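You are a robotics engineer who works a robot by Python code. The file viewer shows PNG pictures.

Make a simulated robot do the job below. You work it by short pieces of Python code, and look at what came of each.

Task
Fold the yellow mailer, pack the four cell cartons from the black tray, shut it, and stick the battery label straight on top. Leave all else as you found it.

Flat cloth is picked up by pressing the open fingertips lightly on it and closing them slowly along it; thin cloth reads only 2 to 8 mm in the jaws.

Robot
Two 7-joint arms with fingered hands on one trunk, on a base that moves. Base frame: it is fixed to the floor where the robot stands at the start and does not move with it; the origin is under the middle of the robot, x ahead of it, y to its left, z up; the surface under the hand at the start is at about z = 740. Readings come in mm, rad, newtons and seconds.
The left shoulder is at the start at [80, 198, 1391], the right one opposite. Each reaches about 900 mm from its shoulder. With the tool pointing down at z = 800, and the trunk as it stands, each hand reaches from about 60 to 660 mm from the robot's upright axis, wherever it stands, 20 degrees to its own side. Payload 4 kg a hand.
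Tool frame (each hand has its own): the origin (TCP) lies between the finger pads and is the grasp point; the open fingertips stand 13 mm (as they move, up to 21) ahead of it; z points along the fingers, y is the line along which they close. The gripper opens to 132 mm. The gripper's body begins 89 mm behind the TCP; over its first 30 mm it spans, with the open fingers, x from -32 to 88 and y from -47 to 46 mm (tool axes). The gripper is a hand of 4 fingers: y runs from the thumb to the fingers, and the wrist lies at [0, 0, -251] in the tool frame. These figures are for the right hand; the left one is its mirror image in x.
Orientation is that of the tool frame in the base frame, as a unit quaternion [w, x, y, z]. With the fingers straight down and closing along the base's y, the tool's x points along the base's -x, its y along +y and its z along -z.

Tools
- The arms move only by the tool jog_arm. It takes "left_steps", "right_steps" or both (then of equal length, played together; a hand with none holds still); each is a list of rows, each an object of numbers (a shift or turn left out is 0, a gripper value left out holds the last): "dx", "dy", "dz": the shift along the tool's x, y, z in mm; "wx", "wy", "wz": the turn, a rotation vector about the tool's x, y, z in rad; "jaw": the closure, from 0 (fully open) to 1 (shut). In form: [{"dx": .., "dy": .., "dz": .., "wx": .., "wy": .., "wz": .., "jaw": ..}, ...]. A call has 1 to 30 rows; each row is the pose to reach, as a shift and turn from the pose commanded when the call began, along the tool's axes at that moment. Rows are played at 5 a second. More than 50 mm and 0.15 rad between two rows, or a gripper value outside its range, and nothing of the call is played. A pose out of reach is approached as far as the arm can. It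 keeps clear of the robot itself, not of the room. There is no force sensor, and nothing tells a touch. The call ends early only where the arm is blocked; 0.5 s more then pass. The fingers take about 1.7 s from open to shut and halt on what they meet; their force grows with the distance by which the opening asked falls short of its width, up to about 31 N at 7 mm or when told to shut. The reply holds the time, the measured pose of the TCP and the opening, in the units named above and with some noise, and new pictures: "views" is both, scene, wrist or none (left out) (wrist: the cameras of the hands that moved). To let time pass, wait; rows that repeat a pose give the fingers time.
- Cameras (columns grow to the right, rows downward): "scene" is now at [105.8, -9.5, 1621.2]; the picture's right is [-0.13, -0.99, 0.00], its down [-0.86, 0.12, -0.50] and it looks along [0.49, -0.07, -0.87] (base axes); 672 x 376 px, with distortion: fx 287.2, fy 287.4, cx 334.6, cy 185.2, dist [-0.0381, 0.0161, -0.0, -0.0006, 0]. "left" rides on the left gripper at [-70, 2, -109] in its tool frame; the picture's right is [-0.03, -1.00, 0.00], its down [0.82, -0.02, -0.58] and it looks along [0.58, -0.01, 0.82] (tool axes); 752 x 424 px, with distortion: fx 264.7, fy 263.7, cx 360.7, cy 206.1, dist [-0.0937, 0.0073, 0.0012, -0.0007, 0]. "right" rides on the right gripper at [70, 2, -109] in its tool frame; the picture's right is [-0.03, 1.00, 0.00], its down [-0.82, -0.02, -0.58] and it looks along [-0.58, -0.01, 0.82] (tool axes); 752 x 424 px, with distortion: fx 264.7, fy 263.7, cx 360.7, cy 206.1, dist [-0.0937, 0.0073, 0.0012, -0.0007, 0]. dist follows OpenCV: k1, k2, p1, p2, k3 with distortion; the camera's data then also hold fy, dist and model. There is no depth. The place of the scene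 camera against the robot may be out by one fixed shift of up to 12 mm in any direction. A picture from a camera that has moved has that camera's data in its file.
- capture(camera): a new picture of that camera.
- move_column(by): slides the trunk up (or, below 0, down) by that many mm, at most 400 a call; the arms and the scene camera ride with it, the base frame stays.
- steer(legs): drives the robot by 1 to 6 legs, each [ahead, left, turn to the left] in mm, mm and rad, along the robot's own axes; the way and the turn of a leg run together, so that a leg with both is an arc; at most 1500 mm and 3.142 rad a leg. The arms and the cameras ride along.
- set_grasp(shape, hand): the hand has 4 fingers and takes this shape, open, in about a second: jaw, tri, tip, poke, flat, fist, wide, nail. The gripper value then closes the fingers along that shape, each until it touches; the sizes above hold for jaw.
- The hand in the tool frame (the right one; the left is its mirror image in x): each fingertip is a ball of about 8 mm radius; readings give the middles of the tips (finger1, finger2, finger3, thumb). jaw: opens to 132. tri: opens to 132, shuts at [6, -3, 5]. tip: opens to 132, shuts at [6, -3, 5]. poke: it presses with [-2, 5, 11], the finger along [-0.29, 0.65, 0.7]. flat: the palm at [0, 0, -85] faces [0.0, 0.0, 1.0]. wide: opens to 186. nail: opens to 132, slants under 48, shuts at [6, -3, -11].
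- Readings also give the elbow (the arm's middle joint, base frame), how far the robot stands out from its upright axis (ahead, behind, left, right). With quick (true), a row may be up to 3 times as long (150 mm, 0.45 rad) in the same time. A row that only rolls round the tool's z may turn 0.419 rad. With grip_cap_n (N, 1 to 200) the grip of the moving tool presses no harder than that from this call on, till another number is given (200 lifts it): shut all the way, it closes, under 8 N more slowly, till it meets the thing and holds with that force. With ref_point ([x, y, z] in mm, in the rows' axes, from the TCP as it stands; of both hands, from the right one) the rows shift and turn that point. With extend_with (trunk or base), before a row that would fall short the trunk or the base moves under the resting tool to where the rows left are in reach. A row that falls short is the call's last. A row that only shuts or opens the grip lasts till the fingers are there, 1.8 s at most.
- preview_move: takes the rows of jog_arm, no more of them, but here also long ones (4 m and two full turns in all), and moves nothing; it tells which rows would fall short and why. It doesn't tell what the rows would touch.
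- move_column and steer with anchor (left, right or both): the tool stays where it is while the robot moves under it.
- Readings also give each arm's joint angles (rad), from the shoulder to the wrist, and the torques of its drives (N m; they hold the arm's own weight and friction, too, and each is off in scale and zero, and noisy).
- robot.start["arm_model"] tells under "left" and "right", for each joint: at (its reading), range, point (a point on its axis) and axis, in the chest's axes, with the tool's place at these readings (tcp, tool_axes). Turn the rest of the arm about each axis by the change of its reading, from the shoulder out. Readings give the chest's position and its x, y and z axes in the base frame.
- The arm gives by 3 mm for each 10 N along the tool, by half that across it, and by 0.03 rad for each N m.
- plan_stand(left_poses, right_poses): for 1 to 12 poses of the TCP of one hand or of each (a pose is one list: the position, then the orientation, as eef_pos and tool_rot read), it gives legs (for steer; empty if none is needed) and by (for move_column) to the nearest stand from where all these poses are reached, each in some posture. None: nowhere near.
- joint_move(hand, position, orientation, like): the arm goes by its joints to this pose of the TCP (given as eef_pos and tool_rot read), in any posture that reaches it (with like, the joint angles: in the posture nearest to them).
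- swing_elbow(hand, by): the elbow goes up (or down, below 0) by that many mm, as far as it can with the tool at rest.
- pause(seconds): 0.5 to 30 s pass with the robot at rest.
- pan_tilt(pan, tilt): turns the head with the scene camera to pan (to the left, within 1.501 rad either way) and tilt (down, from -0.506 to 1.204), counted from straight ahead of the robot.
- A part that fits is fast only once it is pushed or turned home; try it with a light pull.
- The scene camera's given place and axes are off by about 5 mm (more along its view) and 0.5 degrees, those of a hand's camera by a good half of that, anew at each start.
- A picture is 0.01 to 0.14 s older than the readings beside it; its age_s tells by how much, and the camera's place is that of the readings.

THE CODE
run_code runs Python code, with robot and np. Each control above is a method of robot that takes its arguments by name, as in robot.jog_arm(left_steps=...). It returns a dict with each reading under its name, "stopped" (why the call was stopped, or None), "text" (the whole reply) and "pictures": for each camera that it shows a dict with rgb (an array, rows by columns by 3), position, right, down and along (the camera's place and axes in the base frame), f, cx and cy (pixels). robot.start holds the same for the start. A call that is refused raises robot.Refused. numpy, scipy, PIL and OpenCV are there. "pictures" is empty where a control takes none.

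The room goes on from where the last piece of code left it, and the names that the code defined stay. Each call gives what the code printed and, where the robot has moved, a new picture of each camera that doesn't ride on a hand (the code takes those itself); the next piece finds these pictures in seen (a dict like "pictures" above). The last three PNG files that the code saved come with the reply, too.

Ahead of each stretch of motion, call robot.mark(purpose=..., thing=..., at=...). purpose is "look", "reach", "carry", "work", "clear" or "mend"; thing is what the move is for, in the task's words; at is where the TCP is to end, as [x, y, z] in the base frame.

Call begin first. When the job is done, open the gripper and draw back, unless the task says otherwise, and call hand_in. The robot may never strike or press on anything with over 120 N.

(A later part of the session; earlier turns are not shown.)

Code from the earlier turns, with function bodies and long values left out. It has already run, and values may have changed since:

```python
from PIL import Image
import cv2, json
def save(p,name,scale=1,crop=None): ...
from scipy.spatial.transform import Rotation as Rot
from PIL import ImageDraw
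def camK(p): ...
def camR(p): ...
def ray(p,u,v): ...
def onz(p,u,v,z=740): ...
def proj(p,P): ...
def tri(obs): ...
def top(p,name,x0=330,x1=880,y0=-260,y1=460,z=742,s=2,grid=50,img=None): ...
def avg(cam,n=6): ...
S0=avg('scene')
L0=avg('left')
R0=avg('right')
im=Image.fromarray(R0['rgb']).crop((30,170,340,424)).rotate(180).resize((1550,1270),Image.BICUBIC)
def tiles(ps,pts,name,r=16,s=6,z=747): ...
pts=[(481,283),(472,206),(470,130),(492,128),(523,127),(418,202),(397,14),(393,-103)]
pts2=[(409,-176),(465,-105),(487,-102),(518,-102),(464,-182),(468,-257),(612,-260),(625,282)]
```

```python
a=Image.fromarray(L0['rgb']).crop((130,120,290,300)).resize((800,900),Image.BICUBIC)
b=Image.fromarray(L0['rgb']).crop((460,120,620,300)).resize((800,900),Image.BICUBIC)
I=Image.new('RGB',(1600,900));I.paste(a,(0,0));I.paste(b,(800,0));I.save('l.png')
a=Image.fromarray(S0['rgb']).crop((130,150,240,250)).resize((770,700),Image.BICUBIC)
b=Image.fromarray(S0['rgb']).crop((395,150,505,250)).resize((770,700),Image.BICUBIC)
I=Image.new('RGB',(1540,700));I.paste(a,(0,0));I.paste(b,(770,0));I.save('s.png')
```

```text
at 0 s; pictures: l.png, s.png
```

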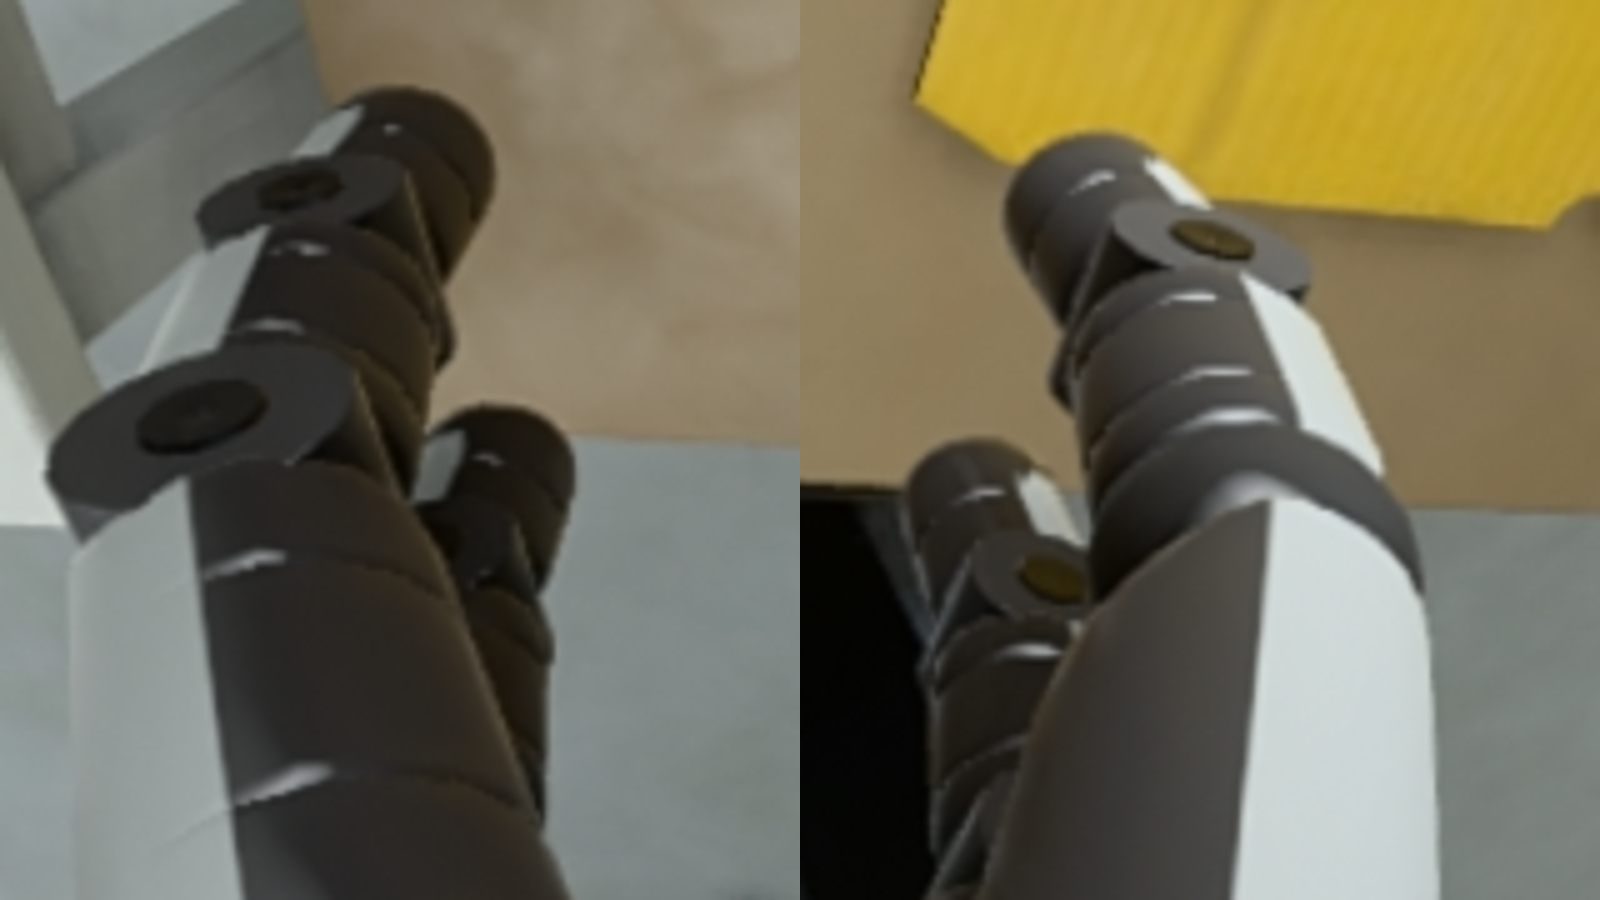

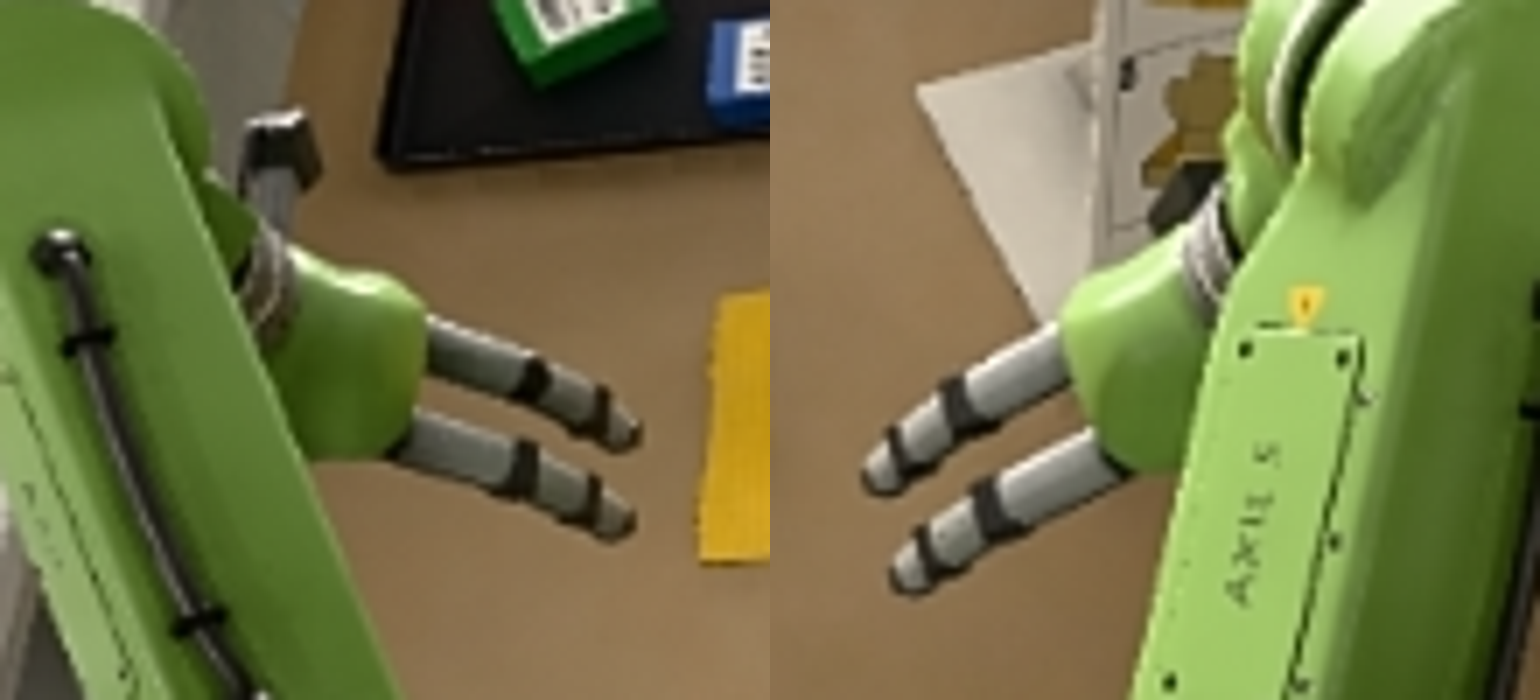

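```python
def Rq(q): return Rot.from_quat([q[1],q[2],q[3],q[0]]).as_matrix()
def qR(R):
    q=Rot.from_matrix(R).as_quat(); return [float(q[3]),float(q[0]),float(q[1]),float(q[2])]
ST=dict(robot.start)
def pose(h,r=None):
    r=r or ST; return np.array(r[h+'_eef_pos'],float),Rq(r[h+'_tool_rot'])
def intool(p,h,u,v,xp,r=None):
    P,R=pose(h,r); o=R.T@(np.array(p['position'])-P); d=R.T@ray(p,u,v)
    return o+d*(xp-o[0])/d[0]
for n,(u,v,x) in dict(tip=(213,153,-18),dip=(190,157.6,-27),pip=(170.6,203,-28),tipT=(518,161,-18),dipT=(542.6,167.6,-27),pipT=(550,220,-18),mcp=(212,378,-18),mcpT=(532,370,-18),tip2=(229,216,18),dip2=(509.5,235.5,9)).items():
    print(n,intool(L0,'left',u,v,x))
AM=robot.start['arm_model']
CH=[np.array(ST['chest position']),np.array(ST['chest axes']).T]
def fk(h,q,ch=None):
    ch=ch or CH
    m=AM[h];R=np.eye(3);t=np.zeros(3);pts=[];axs=[]
    for i in range(7):
        a=np.array(m['axis'][i]);a=a/np.linalg.norm(a);p=np.array(m['point'][i])
        pts.append(R@p+t);axs.append(R@a)
        Ri=cv2.Rodrigues(a*(q[i]-m['at'][i]))[0]
        t=R@(p-Ri@p)+t;R=R@Ri
    P=R@np.array(m['tcp'])+t;Rt=R@np.array(m['tool_axes']).T
    c,C=ch
    return C@P+c,C@Rt,np.array(pts)@C.T+c,np.array(axs)@C.T
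def ik(h,P,R,q0,ch=None,it=80):
    q=np.array(q0,float);rg=np.array(AM[h]['range'])
    for k in range(it):
        p,r,pts,ax=fk(h,q,ch)
        e=np.r_[(P-p)/300,cv2.Rodrigues(R@r.T)[0].ravel()]
        if np.linalg.norm(e)<3e-4:break
        J=np.vstack([np.cross(ax,p-pts).T/300,ax.T])
        w=np.ones(7)
        for rep in range(3):
            Jw=J*w;dq=w*(Jw.T@np.linalg.solve(Jw@Jw.T+1e-3*np.eye(6),e))
            bad=((q+dq*0.2<rg[:,0]+.03)&(dq<0))|((q+dq*0.2>rg[:,1]-.03)&(dq>0))
            if not bad.any():break
            w[bad]=0
        dq*=min(1,0.3/max(1e-9,np.abs(dq).max()))
        q=np.clip(q+dq,rg[:,0]+.03,rg[:,1]-.03)
    return q,np.linalg.norm(e[:3])*300,np.linalg.norm(e[3:])
for h in ('left','right'):
    print(fk(h,ST[h+'_joint angles'])[0],fk(h,ST[h+'_joint angles'])[2])
# robot base front, tray, card, dispenser
for n,(u,v,z) in dict(tedge=(330,275,744),tfar=(330,108,744),cardBL=(440,203,744),cardBR=(543,177,744),cardfoot=(416,162,744),disp=(436,127,744),tright=(527,94,744),tleft=(180,122,744)).items(): print(n,onz(S0,u,v,z))
```

```text
tip [-18.     68.553   4.669]
dip [-27.     63.675 -19.527]
pip [-28.     51.888 -50.845]
tipT [-18.    -76.447   4.031]
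dipT [-27.    -70.547 -20.832]
pipT [-18.    -64.437 -42.14 ]
mcp [-18.     25.492 -90.21 ]
mcpT [-18.    -33.057 -88.705]
tip2 [18.    69.217  2.814]
dip2 [  9.    -70.497 -19.298]
[450.324 340.518 911.021] [[  80.84   198.02  1489.551]
 [  80.8    198.    1389.551]
 [  63.228  191.192 1222.669]
 [ 170.645  232.654 1095.102]
 [ 267.746  270.045 1093.501]
 [ 450.385  340.456 1162.321]
 [ 450.357  340.545 1092.321]]
[ 339.292 -306.925  974.323] [[  80.84  -197.08  1489.63 ]
 [  80.8   -197.1   1389.53 ]
 [ -21.74  -153.313 1263.956]
 [  72.256 -193.429 1125.885]
 [ 167.561 -234.101 1135.742]
 [ 339.611 -307.378 1225.623]
 [ 339.483 -307.252 1155.623]]
tedge [298.545 -21.784 744.   ]
tfar [ 973.807 -106.817  744.   ]
cardBL [ 486.401 -424.322  744.   ]
cardBR [ 536.979 -833.654  744.   ]
cardfoot [ 661.709 -388.589  744.   ]
disp [ 816.081 -515.435  744.   ]
tright [ 948.908 -976.493  744.   ]
tleft [981.099 508.226 744.   ]
at 0 s; pictures: none, as the robot has not moved
```

```python
def ony(p,u,v,y):
    r=ray(p,u,v); o=np.array(p['position']); return o+r*(y-o[1])/r[1]
def onx(p,u,v,x):
    r=ray(p,u,v); o=np.array(p['position']); return o+r*(x-o[0])/r[0]
for uv in [(413,218),(435,360),(433,222),(462,335),(484,225)]:
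    print(uv,[ony(L0,*uv,y).round() for y in (80,50,0,-50)])
print('base front',[onz(S0,333,318,z).round() for z in (200,300,400)],[onz(R0,470,12,z).round() for z in (200,300,400)])
print('base',tri([(S0,340,317),(R0,470,12)]))
print('card TR',tri([(S0,563.5,93),(R0,340-1498/5,424-95/5)]))
print('card BR',tri([(S0,543,177),(R0,340-1278/5,424-1005/5)]))
print('card BL',onz(R0,340-242/5,424-1195/5,744))
print('card TL',[onz(S0,443,122,z).round() for z in (1000,1030,1060,1090)])
r=robot.capture(camera='left'); print(r.keys())
save(L0,'l.png',3,(350,180,752,424))
save(S0,'s.png',3,(180,250,480,376))
```

```text
(413, 218) [array([-222.,   80.,   60.]), array([-307.,   50.,  -50.]), array([-449.,    0., -234.]), array([-591.,  -50., -417.])]
(435, 360) [array([-348.,   80.,  642.]), array([-448.,   50.,  599.]), array([-614.,    0.,  526.]), array([-780.,  -50.,  454.])]
(433, 222) [array([-35.,  80., 322.]), array([-99.,  50., 241.]), array([-205.,    0.,  108.]), array([-311.,  -50.,  -26.])]
(462, 335) [array([-85.,  80., 698.]), array([-155.,   50.,  661.]), array([-270.,    0.,  600.]), array([-386.,  -50.,  538.])]
(484, 225) [array([189.,  80., 610.]), array([151.,  50., 563.]), array([ 88.,   0., 485.]), array([ 24., -50., 407.])]
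base front [array([226., -19., 200.]), array([217., -18., 300.]), array([209., -18., 400.])] [array([226.,   3., 200.]), array([231., -32., 300.]), array([236., -67., 400.])]
base (array([223.71 , -44.277, 326.323]), [9.159260213805988, 9.159260213805991])
card TR (array([ 685.501, -804.116, 1007.238]), [0.9494071696219424, 0.9494071696220604])
card BR (array([ 537.146, -833.277,  744.26 ]), [0.3232941461286389, 0.32329414612854507])
card BL [ 469.901 -416.471  744.   ]
card TL [array([ 624., -394., 1000.]), array([ 599., -375., 1030.]), array([ 574., -357., 1060.]), array([ 549., -338., 1090.])]
dict_keys(['stopped', 'text', 'taken', 'pictures'])
at 0 s; pictures: l.png, s.png
```

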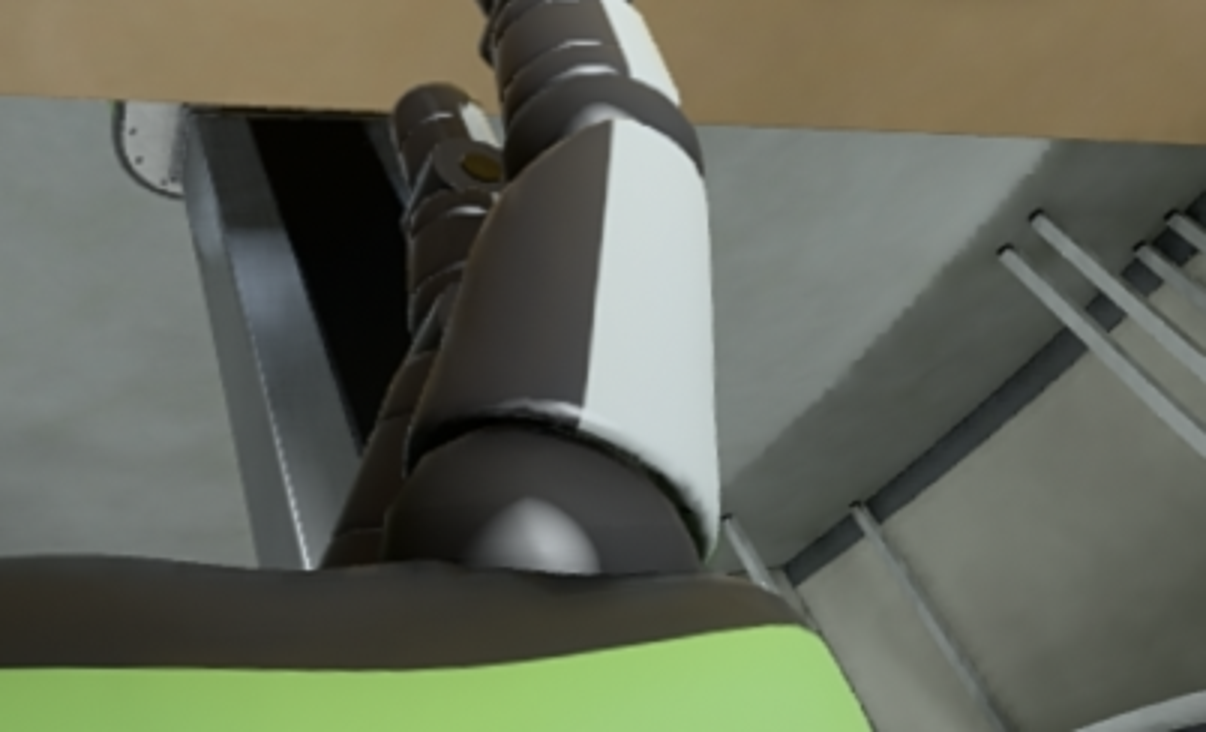

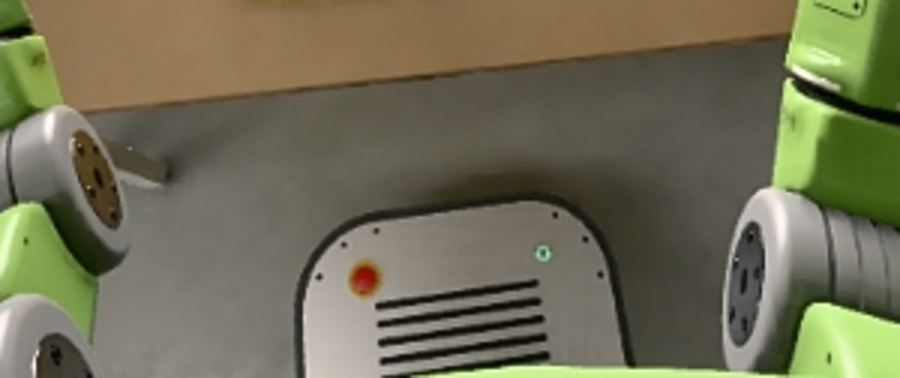

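```python
def U(v): v=np.array(v,float); return v/np.linalg.norm(v)
def Rzy(z,y):
    z=U(z);y=np.array(y,float);y=U(y-z*(y@z));return np.array([np.cross(y,z),y,z]).T
def rx(a): return Rot.from_rotvec([np.radians(a),0,0]).as_matrix()
def ry(a): return Rot.from_rotvec([0,np.radians(a),0]).as_matrix()
def rz(a): return Rot.from_rotvec([0,0,np.radians(a)]).as_matrix()
sd=lambda a:np.sin(np.radians(a)); cd=lambda a:np.cos(np.radians(a))
keys={
 'R front nail':('right',(400,-50,757),Rzy((sd(20),0,-cd(20)),(-1,0,0))),
 'R front over':('right',(500,-50,805),Rzy((sd(35),0,-cd(35)),(-1,0,0))),
 'R dust nail':('right',(790,-150,757),Rzy((0,sd(20),-cd(20)),(0,-1,0))),
 'R dust nail b':('right',(790,-150,757),Rzy((0,sd(20),-cd(20)),(0,1,0))),
 'R back push':('right',(620,-120,850),Rzy((-0.1,.7,-.7),(0,1,0))),
 'R ears':('right',(548,-150,800),Rzy((0,0,-1),(-1,0,0))),
 'R side nail':('right',(545,-240,757),Rzy((0,sd(20),-cd(20)),(0,1,0))),
 'R side in':('right',(545,-90,770),Rzy((0,-sd(20),-cd(20)),(0,1,0))),
 'R label':('right',(760,-500,850),Rzy((1,-.4,-.4),(0,0,1))),
 'L hold':('left',(560,80,760),Rzy((0,-sd(20),-cd(20)),(0,-1,0))),
 'L hold b':('left',(560,80,760),Rzy((0,-sd(20),-cd(20)),(0,1,0))),
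 'L dust nail':('left',(790,165,757),Rzy((0,-sd(20),-cd(20)),(0,-1,0))),
 'L ears':('left',(548,170,800),Rzy((0,0,-1),(-1,0,0))),
 'L side nail':('left',(552,260,757),Rzy((0,-sd(20),-cd(20)),(0,-1,0))),
 'L orange':('left',(865,405,770),Rzy((0,0,-1),(-1,0,0))),
 'L orange t':('left',(865,405,770),Rzy((sd(15),0,-cd(15)),(-1,0,0))),
 'L red':('left',(875,275,770),Rzy((0,0,-1),(-1,0,0))),
}
def track(h,P,R,q0,ch,n=12):
    p0,r0=fk(h,q0,ch)[:2];rv=Rot.from_matrix(R@r0.T).as_rotvec();q=q0
    for t in np.linspace(0,1,n+1)[1:]:
        q,e,ea=ik(h,p0+(np.array(P)-p0)*t,Rot.from_rotvec(rv*t).as_matrix()@r0,q,ch,30)
    return q,e,ea
for d,dz in [(150,-100),(200,-150)]:
    ch=[CH[0]+[d,0,dz],CH[1]];print('stand',d,dz)
    for k,(h,P,R) in keys.items():
        q,e,ea=track(h,P,R,ST[h+'_joint angles'],ch)
        print(f'{k:14s}',q.round(2),round(e,1),round(ea,2),fk(h,q,ch)[2][3].round())
```

```text
stand 150 -100
R front nail   [-1.06 -0.78  0.45  2.    2.27  1.8   0.49] 0.0 0.0 [ 163. -317.  999.]
R front over   [-0.87 -0.7   0.46  2.    2.19  1.62  0.39] 0.0 0.0 [ 157. -284.  990.]
R dust nail    [ 0.21  0.67 -0.12  1.26  2.22  2.83  2.97] 140.6 0.4 [ 449. -244. 1034.]
R dust nail b  [0.05 0.68 0.04 0.83 2.83 1.91 0.9 ] 20.4 0.04 [ 472. -210. 1055.]
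R back push    [0.24 0.06 0.44 1.31 2.83 2.67 0.55] 0.0 0.0 [ 349. -225.  991.]
R ears         [-0.15 -0.55  0.98  1.39  2.3   2.3  -0.7 ] 0.0 0.0 [ 247. -195. 1009.]
R side nail    [ 0.39 -0.28  0.56  1.47  2.59  2.37  0.37] 0.0 0.0 [ 261. -210.  976.]
R side in      [-0.55 -0.19  0.56  1.4   1.82  2.52  1.03] 0.0 0.0 [ 284. -164.  981.]
R label        [ 0.46  0.11 -0.02  1.67  2.83  0.72  2.97] 32.2 0.17 [ 293. -228.  959.]
L hold         [-0.1  -0.13  0.2   1.74  1.13 -2.2  -0.62] 0.0 0.0 [257. 196. 958.]
L hold b       [-0.1  -0.33  0.6   1.48  1.07 -2.11  2.44] 0.0 0.0 [255. 196. 978.]
L dust nail    [ 0.09  0.86 -0.13  0.67  0.88 -1.74 -1.18] 0.0 0.0 [ 496.  223. 1080.]
L ears         [ 0.32 -1.12  1.63  0.88  0.69 -1.47  2.97] 78.6 0.36 [ 194.  186. 1087.]
L side nail    [ 0.43 -0.06  0.19  1.66  1.32 -2.5  -0.92] 0.0 0.0 [275. 218. 960.]
L orange       [ 0.35  1.39 -0.03  0.06  0.33 -0.96  2.91] 178.6 0.52 [ 547.  314. 1260.]
L orange t     [ 0.36  1.27 -0.27  0.16  0.41 -1.02  2.97] 17.2 0.06 [ 531.  310. 1178.]
L red          [ 0.19  1.79 -0.42  0.06  0.41 -0.96  2.95] 231.3 0.55 [ 560.  263. 1327.]
stand 200 -150
R front nail   [-1.35 -0.89  0.54  2.13  2.09  2.09  0.58] 0.0 0.0 [ 247. -348.  964.]
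R front over   [-1.1  -0.84  0.57  2.14  2.    1.89  0.41] 0.0 0.0 [ 218. -319.  957.]
R dust nail    [ 0.23  0.64 -0.12  1.32  2.24  2.83  2.97] 90.2 0.39 [ 489. -245.  976.]
R dust nail b  [0.08 0.42 0.29 1.03 2.74 2.17 0.79] 0.0 0.0 [ 484. -213.  981.]
R back push    [ 0.27 -0.39  1.12  1.11  2.73  2.8   0.44] 0.0 0.0 [ 352. -217.  982.]
R ears         [-0.17 -0.83  1.21  1.53  2.19  2.46 -0.78] 0.0 0.0 [ 253. -202.  984.]
R side nail    [ 0.45 -0.54  0.79  1.6   2.39  2.64  0.14] 0.0 0.0 [ 273. -193.  942.]
R side in      [-0.63 -0.48  0.91  1.43  1.56  2.83  0.81] 0.0 0.0 [ 301. -183.  953.]
R label        [ 0.49 -0.01 -0.02  1.89  2.83  0.79  2.97] 26.9 0.17 [ 307. -211.  903.]
L hold         [-0.11 -0.3   0.31  1.97  1.31 -2.45 -0.38] 0.0 0.0 [267. 200. 911.]
L hold b       [-0.11 -0.57  0.78  1.66  1.18 -2.28  2.61] 0.0 0.0 [260. 200. 942.]
L dust nail    [ 0.1   0.5   0.09  1.16  1.14 -2.22 -0.82] 0.0 0.0 [485. 219. 974.]
L ears         [ 0.41 -1.12  1.63  0.97  0.78 -1.71  2.97] 106.7 0.36 [ 246.  183. 1037.]
L side nail    [ 0.5  -0.38  0.6   1.69  1.6  -2.82 -0.67] 0.0 0.0 [288. 202. 928.]
L orange       [ 0.4   1.52 -0.42  0.06  0.48 -1.33  2.97] 185.0 0.4 [ 588.  327. 1186.]
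L orange t     [ 0.42  0.6   0.71  0.06  0.55 -1.33  2.97] 14.0 0.08 [ 524.  307. 1094.]
L red          [ 0.25  1.18 -0.06  0.06  0.57 -1.32  2.97] 43.4 0.28 [ 593.  279. 1136.]
at 0 s; pictures: none, as the robot has not moved
```

```python
from scipy.spatial.transform import Slerp
CMD={};JAW={'left':0.,'right':0.};LOG=[]
def upd(r):
    global ST,CH
    ST=r; CH=[np.array(r['chest position']),np.array(r['chest axes']).T]; LOG.append({k:v for k,v in r.items() if k!='pictures'})
def show(r=None,hs=('left','right')):
    r=r or ST
    print('t',r['time_s'],'stopped:',r['stopped'],'chest',r['chest position'])
    for h in hs:
        P,R=pose(h,r)
        s=''
        if h in CMD: s=f" err {(P-CMD[h][0]).round(1)} {np.degrees(Rot.from_matrix(R@CMD[h][1].T).as_rotvec()).round(1)}"
        print(h,P,s,'w',r[h+'_gripper_width'],r[h+'_shape'],'\n   tips',r[h+'_fingertips'],'\n   q',r[h+'_joint angles'],'tq',r[h+'_joint torques'],'elb',r[h+'_elbow'])
def tips(h,r=None):
    r=r or ST;P,R=pose(h,r);return np.array(r[h+'_fingertips'])@R.T+P
def dense(h,wps,step=40,rot=0.14,start=None):
    """wps: list of (P,R,jaw[,step]); None keeps. returns list of (P,R,jaw)"""
    P0,R0,j0=start or (CMD[h][0],CMD[h][1],JAW[h]);out=[]
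    for w in wps:
        P1=P0 if w[0] is None else np.array(w[0],float);R1=R0 if w[1] is None else w[1];j1=j0 if len(w)<3 or w[2] is None else w[2]
        st=w[3] if len(w)>3 else step
        rv=Rot.from_matrix(R1@R0.T).as_rotvec()
        n=max(1,int(np.ceil(max(np.linalg.norm(P1-P0)/st,np.linalg.norm(rv)/rot,abs(j1-j0)/0.125)-1e-6)))
        for t in np.arange(1,n+1)/n: out.append((P0+(P1-P0)*t,Rot.from_rotvec(rv*t).as_matrix()@R0,j0+(j1-j0)*t))
        P0,R0,j0=P1,R1,j1
    return out
def torows(h,ps):
    P0,R0=CMD[h];rows=[]
    for P,R,j in ps:
        d=R0.T@(P-P0);w=Rot.from_matrix(R0.T@R).as_rotvec()
        rows.append(dict(dx=float(d[0]),dy=float(d[1]),dz=float(d[2]),wx=float(w[0]),wy=float(w[1]),wz=float(w[2]),jaw=float(np.clip(j,0,1))))
    return rows
def prev(left=None,right=None):
    kw={}
    n=max(len(left or []),len(right or []))
    for h,ps in (('left',left),('right',right)):
        if ps:
            ps=ps+[ps[-1]]*(n-len(ps))
            if n>30: ps=[ps[i] for i in np.linspace(0,n-1,30).round().astype(int)]
            kw[h+'_steps']=torows(h,ps)
    r=robot.preview_move(**kw);print(r['text']);return r
def play(left=None,right=None,quiet=False,**opt):
    n=max(len(left or []),len(right or []));d={}
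    for h,ps in (('left',left),('right',right)):
        if ps: d[h]=ps+[ps[-1]]*(n-len(ps))
    k=int(np.ceil(n/30));m=int(np.ceil(n/k))
    for i in range(0,n,m):
        r=robot.jog_arm(**{h+'_steps':torows(h,ps[i:i+m]) for h,ps in d.items()},**opt);upd(r)
        for h,ps in d.items():
            P,R,j=ps[i:i+m][-1];CMD[h]=(P.copy(),R.copy());JAW[h]=j
        if r['stopped']:
            print('STOPPED',r['text']);break
    if not quiet: show(r,list(d))
    return r
robot.mark(purpose='reach',thing='yellow mailer',at=[530,-308,975])
r=robot.steer(legs=[[190,0,0]]);upd(r);print(r['text'])
```

```text
time_s: 3.0
left_eef_pos: [637.5, 343.4, 910.9]
left_tool_rot: [-0.001, -0.002, 1.0, 0.0]
left_gripper_width: 131.9
left_shape: jaw
left_fingertips: [[-17.8, 74.4, 4.6], [17.9, 73.9, 5.8], [17.2, -74.5, 5.6], [-18.2, -73.8, 4.8]]
left_joint angles: [0.368, -0.122, 0.667, 1.368, 0.962, -2.47, 2.164]
left_joint torques: [-0.21, 9.23, 11.62, 7.15, 0.26, 0.01, -0.01]
left_elbow: [359.0, 236.2, 1094.2]
right_eef_pos: [530.1, -305.2, 975.9]
right_tool_rot: [-0.002, -0.004, 1.0, 0.001]
right_gripper_width: 131.8
right_shape: jaw
right_fingertips: [[18.5, 74.5, 5.0], [-19.2, 73.9, 5.0], [-17.5, -74.1, 5.2], [17.0, -73.8, 5.4]]
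right_joint angles: [0.401, -0.695, 1.117, 1.625, 1.894, 2.808, -0.079]
right_joint torques: [1.71, 2.0, 7.33, 7.9, 0.31, 0.0, -0.03]
right_elbow: [263.5, -192.2, 1122.1]
trunk travel left (down, up): [-796.0, 44.0]
robot x, y, heading: [184.9, -1.1, 0.006]
stands out: [548.0, 275.0, 424.0, 391.0]
chest position: [191.5, 1.1, 1386.7]
chest axes: [[1.0, 0.0056, -0.0031], [-0.0056, 1.0, -0.0002], [0.0031, 0.0002, 1.0]]
head pan, tilt: [-0.133, 1.049]
at 3 s; pictures: scene
```

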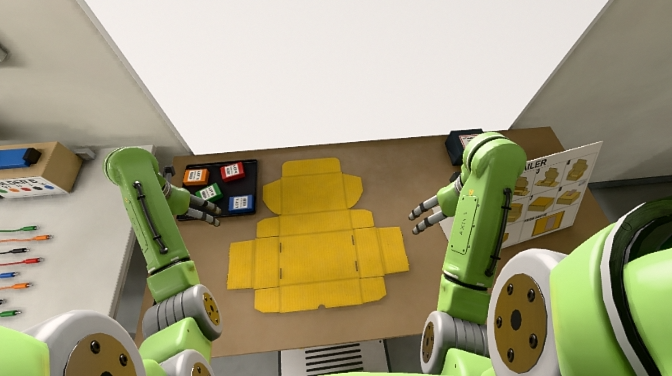

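```python
S1=avg('scene');L1=avg('left');R1=avg('right')
top(L1,'l.png',x0=380,x1=780,y0=-280,y1=320,z=747,s=2.6)
save(R1,'r.png',2)
top(S1,'s.png',x0=370,x1=950,y0=-300,y1=480,z=747,s=2)
print(robot.capture(camera='left')['text'])
```

```text
taken
at 3 s; pictures: l.png, r.png, s.png
```

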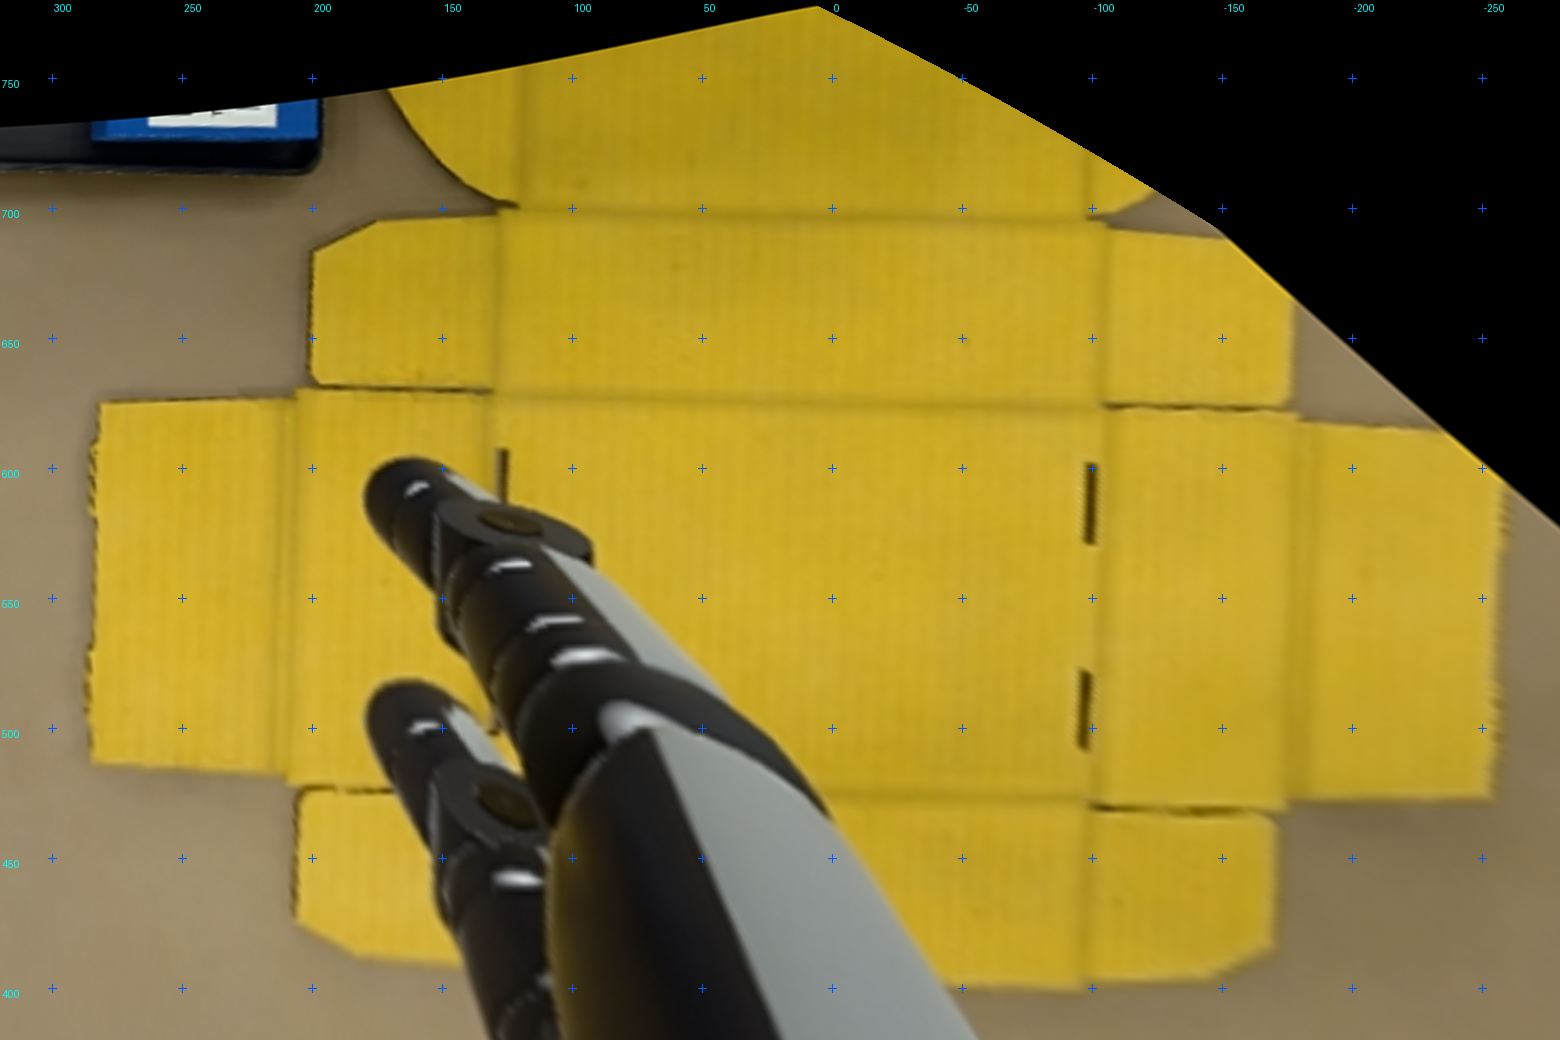

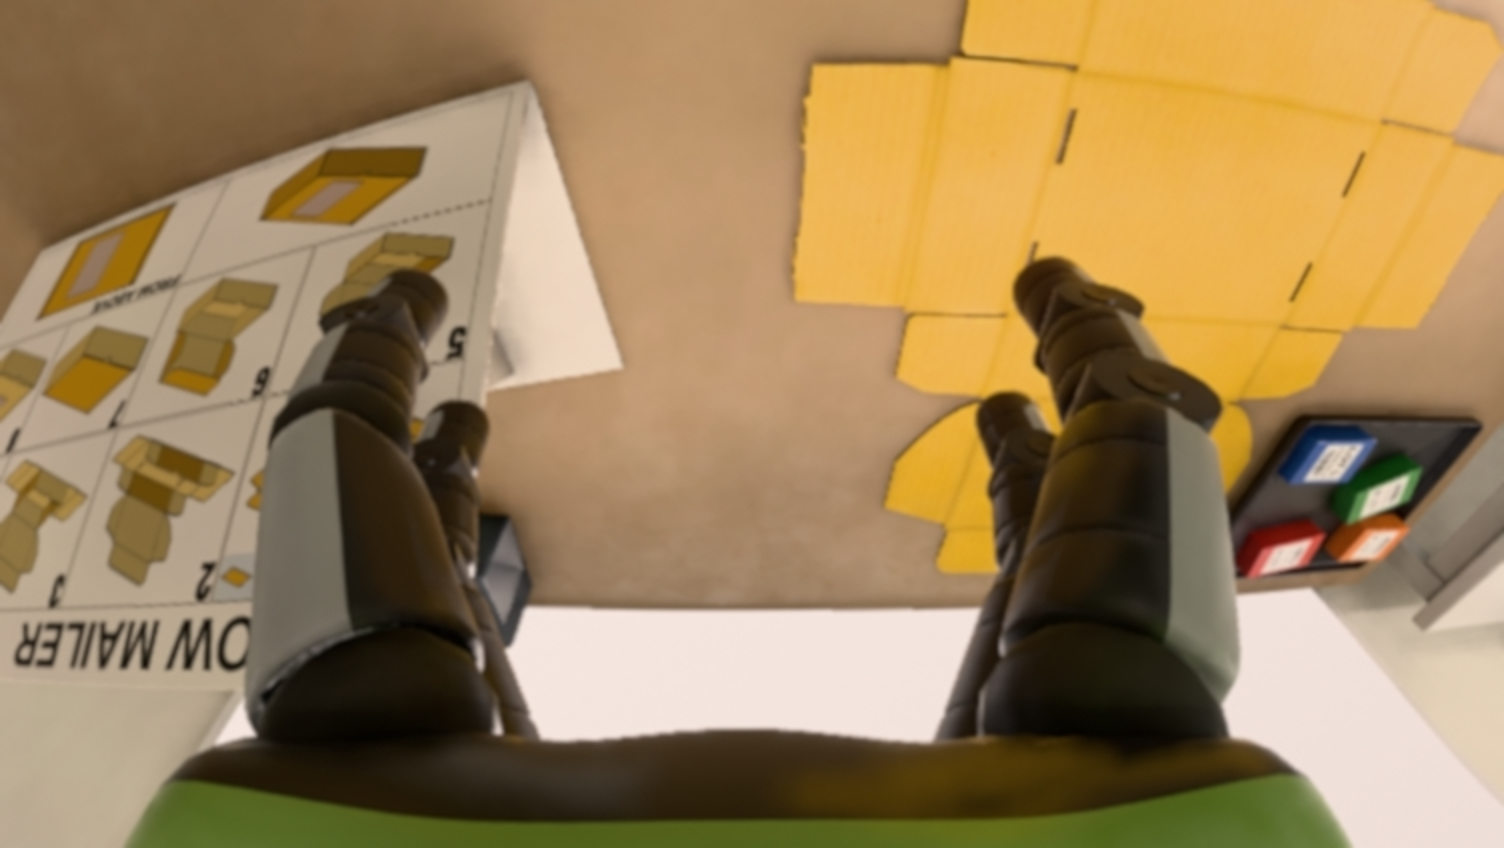

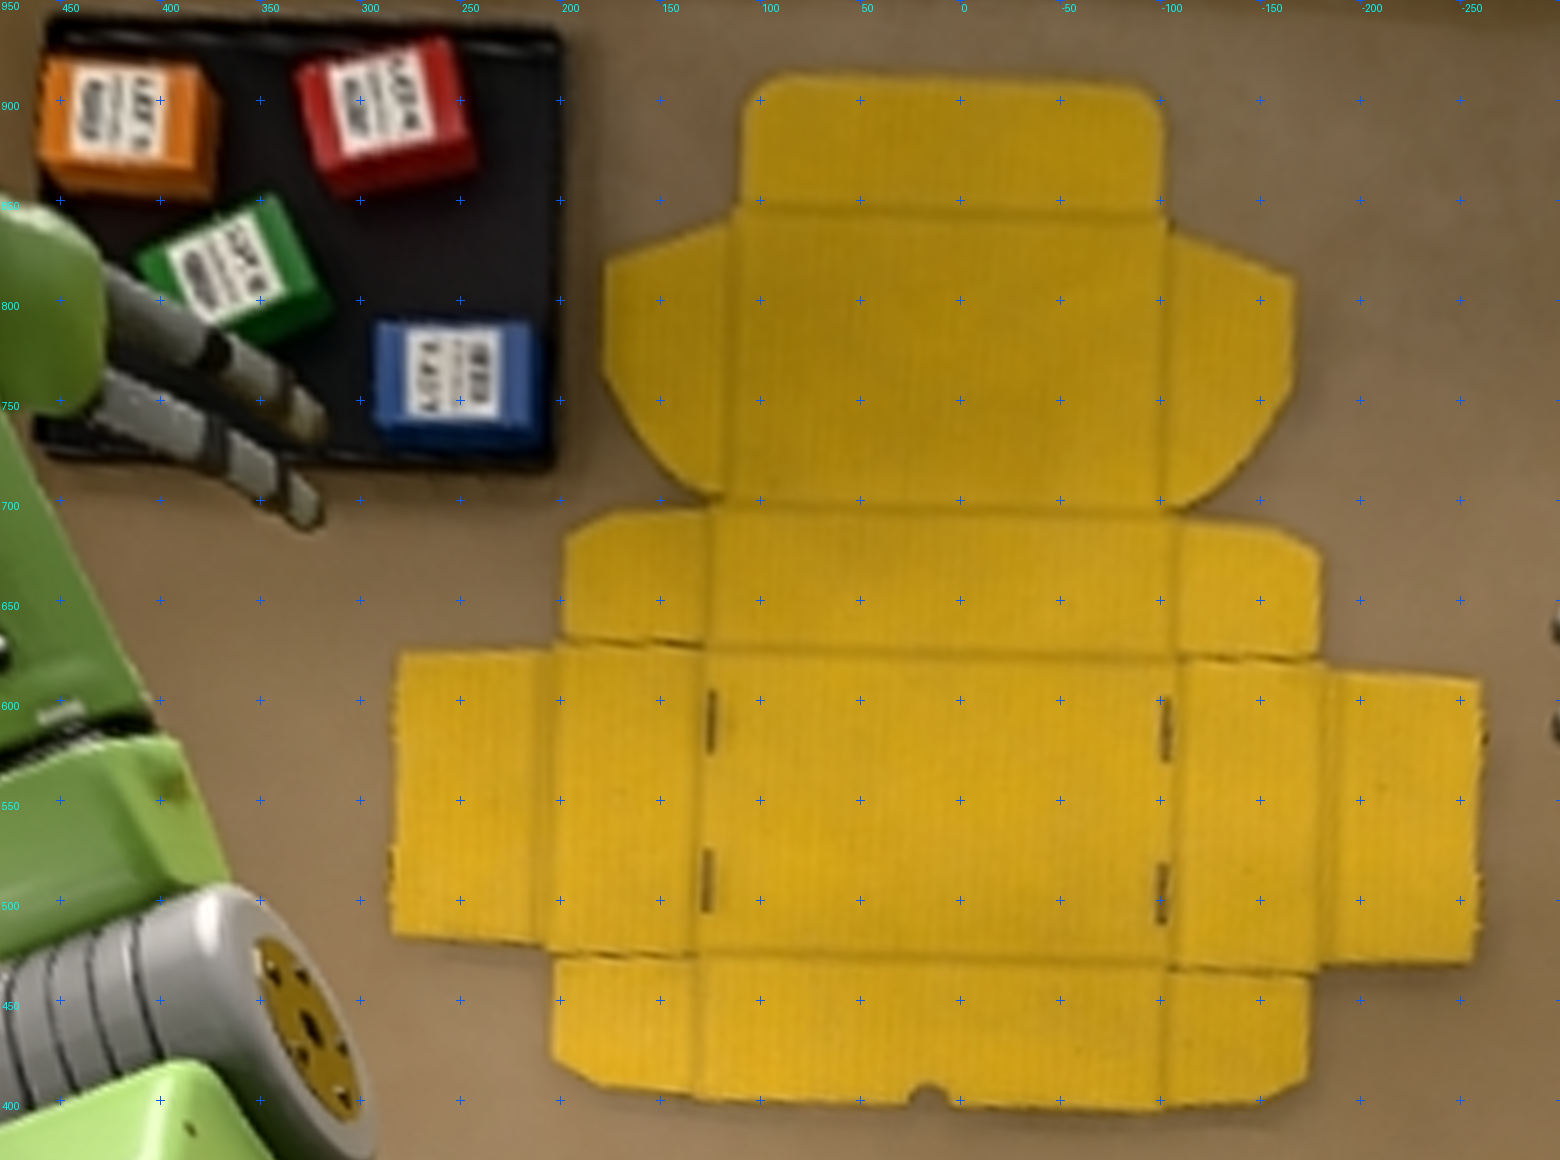

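```python
def circle3(p,C,r,n=40):
    d=U(np.array(C)-p['position']);a=U(np.cross(d,[0.3,0.2,1]));b=np.cross(d,a);t=np.linspace(0,2*np.pi,n)
    D=np.linalg.norm(np.array(C)-p['position']);r2=r*D/np.sqrt(D*D-r*r)
    return np.array(C)+r2*(np.outer(np.cos(t),a)+np.outer(np.sin(t),b))
def view(p,crop=None,s=2,lines=(),balls=(),name=None,gain=1,ticks=0):
    H,W=p['rgb'].shape[:2];crop=crop or (0,0,W,H)
    a=p['rgb'] if gain==1 else (255*(p['rgb']/255.)**(1/gain)).astype(np.uint8)
    I=Image.fromarray(a).crop(crop);I=I.resize((int(I.width*s),int(I.height*s)),Image.BICUBIC);D=ImageDraw.Draw(I)
    def T(P):
        return [(float((u+.5-crop[0])*s),float((v+.5-crop[1])*s)) for u,v in proj(p,P)]
    for L in lines:
        col=(255,0,255)
        if isinstance(L,tuple): L,col=L
        L=np.array(L,float);pts=np.vstack([np.linspace(L[i],L[i+1],12) for i in range(len(L)-1)]);t=T(pts)
        for i in range(len(t)-1):
            if t[i][0]>-5e3 and t[i+1][0]>-5e3: D.line([t[i],t[i+1]],fill=col)
    for C in balls: D.line(T(circle3(p,C,8)),fill=(0,255,255))
    if ticks:
        for u in range(-(-crop[0]//ticks)*ticks,crop[2],ticks): x=(u+.5-crop[0])*s;D.line([(x,0),(x,6)],fill=(255,0,0));D.text((x+2,6),str(u),fill=(255,0,0))
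        for v in range(-(-crop[1]//ticks)*ticks,crop[3],ticks): y=(v+.5-crop[1])*s;D.line([(0,y),(6,y)],fill=(255,0,0));D.text((8,y-5),str(v),fill=(255,0,0))
    if name:I.save(name)
    return I
def cat(ims,name,vert=False):
    W=max(i.width for i in ims) if vert else sum(i.width for i in ims);H=sum(i.height for i in ims) if vert else max(i.height for i in ims)
    O=Image.new('RGB',(W,H));o=0
    for i in ims:
        O.paste(i,(0,o) if vert else (o,0));o+=i.height if vert else i.width
    if name:O.save(name)
    return O
# nominal mounts
def mount(h):
    s=-1 if h=='left' else 1
    al=U([-0.58*s,-0.01,0.82]);ri=np.array([-0.03,1.0*s,0]);ri=U(ri-al*(ri@al));return np.array([70.*s,2,-109]),np.array([ri,np.cross(al,ri),al])
for h,p in (('left',L1),('right',R1),('left',L0),('right',R0)):
    P,R=pose(h,ST if p is L1 or p is R1 else robot.start);print(h,R.T@(p['position']-P),camR(p)@R)
rows=[]
for h,p in (('left',L1),('right',R1)):
    o,M=mount(h);q=dict(p);q['position']=o;q['right'],q['down'],q['along']=M
    B=[(a,b,5) for a in(-18,18) for b in (-74,74)]
    rows.append(cat([view(q,(u-30,v-25,u+30,v+25),6,balls=B,gain=1.5,ticks=10) for u,v in ((210,155),(228,215),(522,152),(500,218))],None))
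cat(rows,'l.png',True)
```

```text
left [ -71.191    1.915 -108.543] [[-0.028 -1.    -0.001]
 [ 0.815 -0.022 -0.579]
 [ 0.579 -0.016  0.815]]
right [  69.328    1.271 -108.722] [[-0.027  1.     0.002]
 [-0.815 -0.021 -0.579]
 [-0.579 -0.017  0.815]]
left [ -68.684    0.5   -108.138] [[-0.026 -1.    -0.001]
 [ 0.816 -0.021 -0.577]
 [ 0.577 -0.016  0.817]]
right [  70.3    0.5 -110.4] [[-0.023  1.     0.001]
 [-0.816 -0.019 -0.578]
 [-0.578 -0.014  0.816]]
at 3 s; pictures: l.png
```

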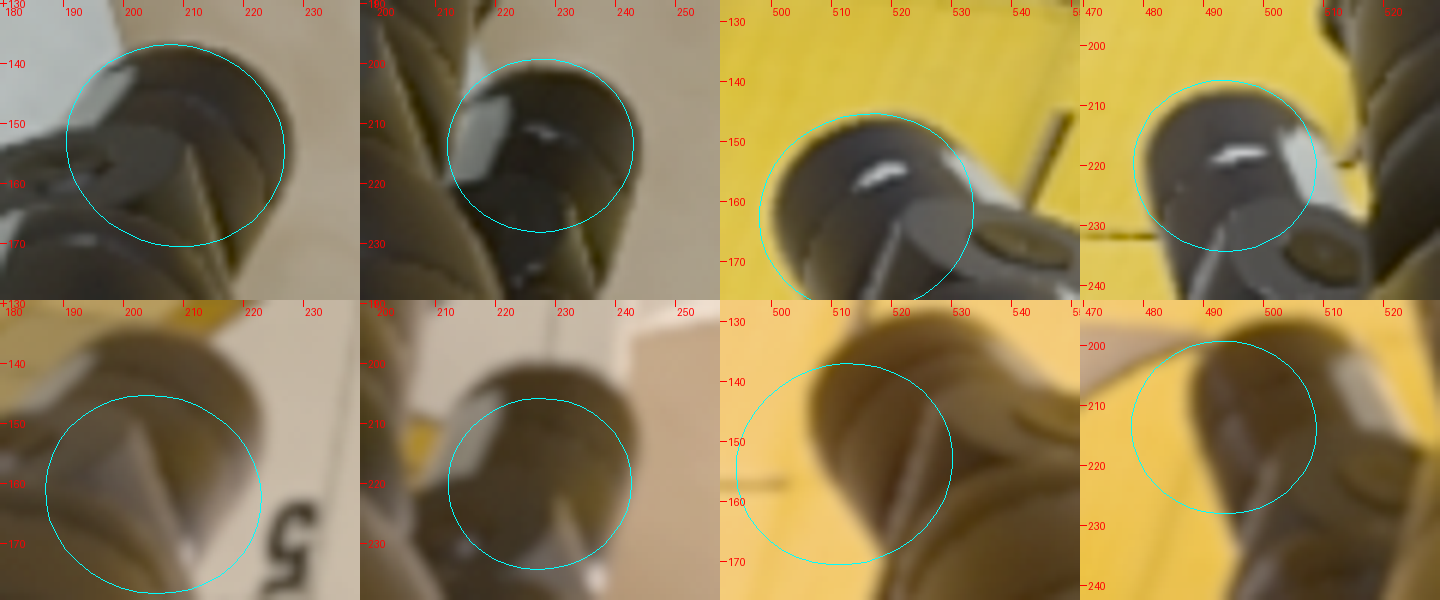

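```python
from scipy.optimize import least_squares
feats=[(509,127),(589,125),(504,-101),(584,-103),(472,135),(467,-108),(628,131),(621,-111),(403,16),(483,283),(470,-256),(625,280),(610,-260),(420,203),(411,-175),(476,206),(466,-180),(627,203),(619,-180),(701,124),(695,-108),(684,197),(675,-180),(817,177),(811,-167),(838,115),(833,-103)]
def patch(p,x,y,r,z=746):
    im=top(p,None,x-r,x+r,y-r,y+r,z,2,grid=0).astype(np.float32)
    return im
views={'S0':S0,'S1':S1,'L0':L0,'L1':L1,'R0':R0,'R1':R1};obs=[]
for i,(x,y) in enumerate(feats):
    rr=22 if i<4 else 13
    T=patch(S1,x,y,rr);f=lambda a:cv2.GaussianBlur(a[...,0]+a[...,1]-1.0*a[...,2],(0,0),2.0)
    for k,p in views.items():
        A=patch(p,x,y,rr+11)
        if (A[...,0]<60).mean()>0.01: continue
        m=cv2.matchTemplate(f(A),f(T),cv2.TM_CCOEFF_NORMED);_,mx,_,(a,b)=cv2.minMaxLoc(m)
        if mx<0.8 or min(a,b)<1 or max(a,b)>m.shape[0]-2: continue
        da=.5*(m[b,a-1]-m[b,a+1])/(m[b,a-1]-2*m[b,a]+m[b,a+1]);db=.5*(m[b-1,a]-m[b+1,a])/(m[b-1,a]-2*m[b,a]+m[b+1,a])
        X=np.array([x-(b+db-22)/2,y-(a+da-22)/2,746]);obs.append((i,k,proj(p,X)[0]))
print(len(obs))
def corr(p,c):
    q=dict(p);M=camR(p);q['position']=np.array(p['position'])+M.T@c[:3];M2=Rot.from_rotvec(c[3:]).as_matrix()@M
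    q['right'],q['down'],q['along']=M2;return q
ft={'L':[((-18,74,5),(1.3,.6)),((18,74,5),(1.1,1.)),((-18,-74,5),(1.5,.7)),((18,-74,5),(1.5,1.2))],'R':[((18,-74,5),(-.5,-10)),((-18,-74,5),(.6,-5.3)),((18,74,5),(12.4,-8.2)),((-18,74,5),(10.4,-3.6))]}
def nomcam(h,p):
    o,M=mount(h);q=dict(p);q['position']=o;q['right'],q['down'],q['along']=M;return q
def res(w):
    C={'S':w[:6],'L':w[6:12],'R':w[12:18]};E=w[18:54].reshape(6,6);X=w[54:].reshape(-1,3);out=[]
    cams={k:corr(p,C[k[0]]+E[j]) for j,(k,p) in enumerate(views.items())}
    for i,k,uv in obs: out+=list((proj(cams[k],X[i])[0]-uv)/(0.3 if k[0]=='S' else 0.7))
    for k,h,p in (('L','left',L1),('R','right',R1)):
        q=nomcam(h,p)
        for B,d in ft[k]: out+=list((proj(corr(q,C[k]),B)[0]-proj(q,B)[0]-d)/1.0)
    out+=list(C['S']/[7,7,8,.009,.009,.009])+list(C['L']/[2.5,2.5,3,.005,.005,.005])+list(C['R']/[2.5,2.5,3,.005,.005,.005])+list((E/[.5,.5,.5,.001,.001,.001]).ravel())+list((X[:,2]-745)/15)
    out+=list((X[1:8,2]-X[0,2])/0.5)
    return np.array(out)
w0=np.r_[np.zeros(54),np.array([(x,y,746) for x,y in feats]).ravel()]
sol=least_squares(res,w0,loss='soft_l1',x_scale='jac',max_nfev=30);w=sol.x
CAL={'scene':w[:6],'left':w[6:12],'right':w[12:18]};print(CAL,np.sqrt(np.mean(sol.fun**2)))
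for i,X in enumerate(w[54:].reshape(-1,3)): print(i,X.round(1),[k for j,k,_ in obs if j==i])
```

```text
104
{'scene': array([ 0.793,  3.308, -2.427, -0.003,  0.   ,  0.004]), 'left': array([-0.531, -0.806,  0.081,  0.003,  0.001,  0.002]), 'right': array([-2.403,  2.954,  5.537,  0.   ,  0.003,  0.004])} 0.30370408507727437
0 [507.9 126.4 742.5] ['S0', 'S1', 'L0', 'R1']
1 [588.4 124.8 742.4] ['S0', 'S1', 'R1']
2 [ 504.7 -102.7  742.6] ['S0', 'S1', 'L1', 'R1']
3 [ 583.5 -104.6  742.5] ['S0', 'S1', 'L1']
4 [470.1 134.2 742.4] ['S0', 'S1', 'L0']
5 [ 466.5 -110.5  742.6] ['S0', 'S1', 'L0', 'L1']
6 [627.8 130.5 742.4] ['S0', 'S1', 'L1', 'R1']
7 [ 621.8 -112.8  742.6] ['S0', 'S1', 'L1']
8 [401.8  14.3 742.8] ['S0', 'S1', 'L0', 'R0']
9 [481.4 282.7 742.6] ['S0', 'S1', 'L0', 'L1', 'R0']
10 [ 470.2 -258.9  743.4] ['S0', 'S1', 'L1', 'R0', 'R1']
11 [623.5 280.4 742.8] ['S0', 'S1', 'L1', 'R0']
12 [ 611.  -262.3  743.8] ['S0', 'S1', 'R0', 'R1']
13 [417.8 202.  742.6] ['S0', 'S1', 'L0', 'L1', 'R0']
14 [ 410.5 -177.5  743.2] ['S0', 'S1', 'L0', 'L1', 'R0']
15 [474.4 205.4 742.3] ['S0', 'S1', 'L0', 'L1', 'R0']
16 [ 465.9 -182.3  742.8] ['S0', 'S1', 'L1', 'R0', 'R1']
17 [626.  203.5 742.4] ['S0', 'S1', 'L1', 'R0', 'R1']
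18 [ 619.6 -181.6  743.4] ['S0', 'S1', 'L1', 'R0', 'R1']
19 [700.8 124.  741.7] ['S0', 'S1', 'L1']
20 [ 696.8 -109.4  741.3] ['S0', 'S1', 'R0']
21 [683.3 197.5 743. ] ['S0', 'S1', 'L1', 'R1']
22 [ 675.9 -181.7  743.1] ['S0', 'S1', 'R0', 'R1']
23 [684.8 104.9 745. ] []
24 [ 812.6 -168.   743.4] ['S0', 'S1', 'R0', 'R1']
25 [838.9 115.4 742.6] ['S0', 'S1']
26 [ 835.6 -104.2  741.8] ['S0', 'S1', 'R0', 'R1']
at 3 s; pictures: none, as the robot has not moved
```

```python
def cap(cam,n=1):
    p=avg(cam,n) if n>1 else robot.capture(camera=cam)['pictures'][cam]
    return corr(p,CAL[cam])
BX=dict(c=np.array([548.0,11.0,740.0]),yaw=-1.2)
def W(u,v=None,z=None):
    a=np.array([u,v,z],float) if v is not None else np.array(u,float)
    return a@rz(BX['yaw']).T+BX['c']
def Binv(P): return (np.array(P,float)-BX['c'])@rz(BX['yaw'])
def RB(R): return rz(BX['yaw'])@R
def topB(p,name,u0=-160,u1=375,v0=-285,v1=285,z=2.5,s=2.5,grid=20,gain=1):
    H=int((u1-u0)*s);Wd=int((v1-v0)*s)
    X,Y=np.meshgrid(u1-np.arange(H)/s,v1-np.arange(Wd)/s,indexing='ij')
    uv=proj(p,W(np.stack([X.ravel(),Y.ravel(),np.full(X.size,z)],1))).astype(np.float32)
    im=cv2.remap(p['rgb'],uv[:,0].reshape(H,Wd),uv[:,1].reshape(H,Wd),cv2.INTER_CUBIC)
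    if gain!=1: im=(255*(im/255.)**(1/gain)).astype(np.uint8)
    I=Image.fromarray(im);D=ImageDraw.Draw(I)
    if grid:
      for x in range(-(-u0//grid)*grid,u1+1,grid):
        D.text((2,(u1-x)*s-5),str(x),fill=(0,0,255))
        for y in range(-(-v0//grid)*grid,v1+1,grid):
            a,b=(v1-y)*s,(u1-x)*s; D.line([(a-2,b),(a+2,b)],fill=(0,60,255));D.line([(a,b-2),(a,b+2)],fill=(0,60,255))
      for y in range(-(-v0//grid)*grid,v1+1,grid): D.text(((v1-y)*s-8,2),str(y),fill=(0,0,255))
    if name:I.save(name)
    return I
topB(corr(L1,CAL['left']),'l.png',u1=220,s=3)
topB(corr(S1,CAL['scene']),'s.png',u0=120,v0=-200,v1=200,s=3)
```

```text
at 3 s; pictures: l.png, s.png
```

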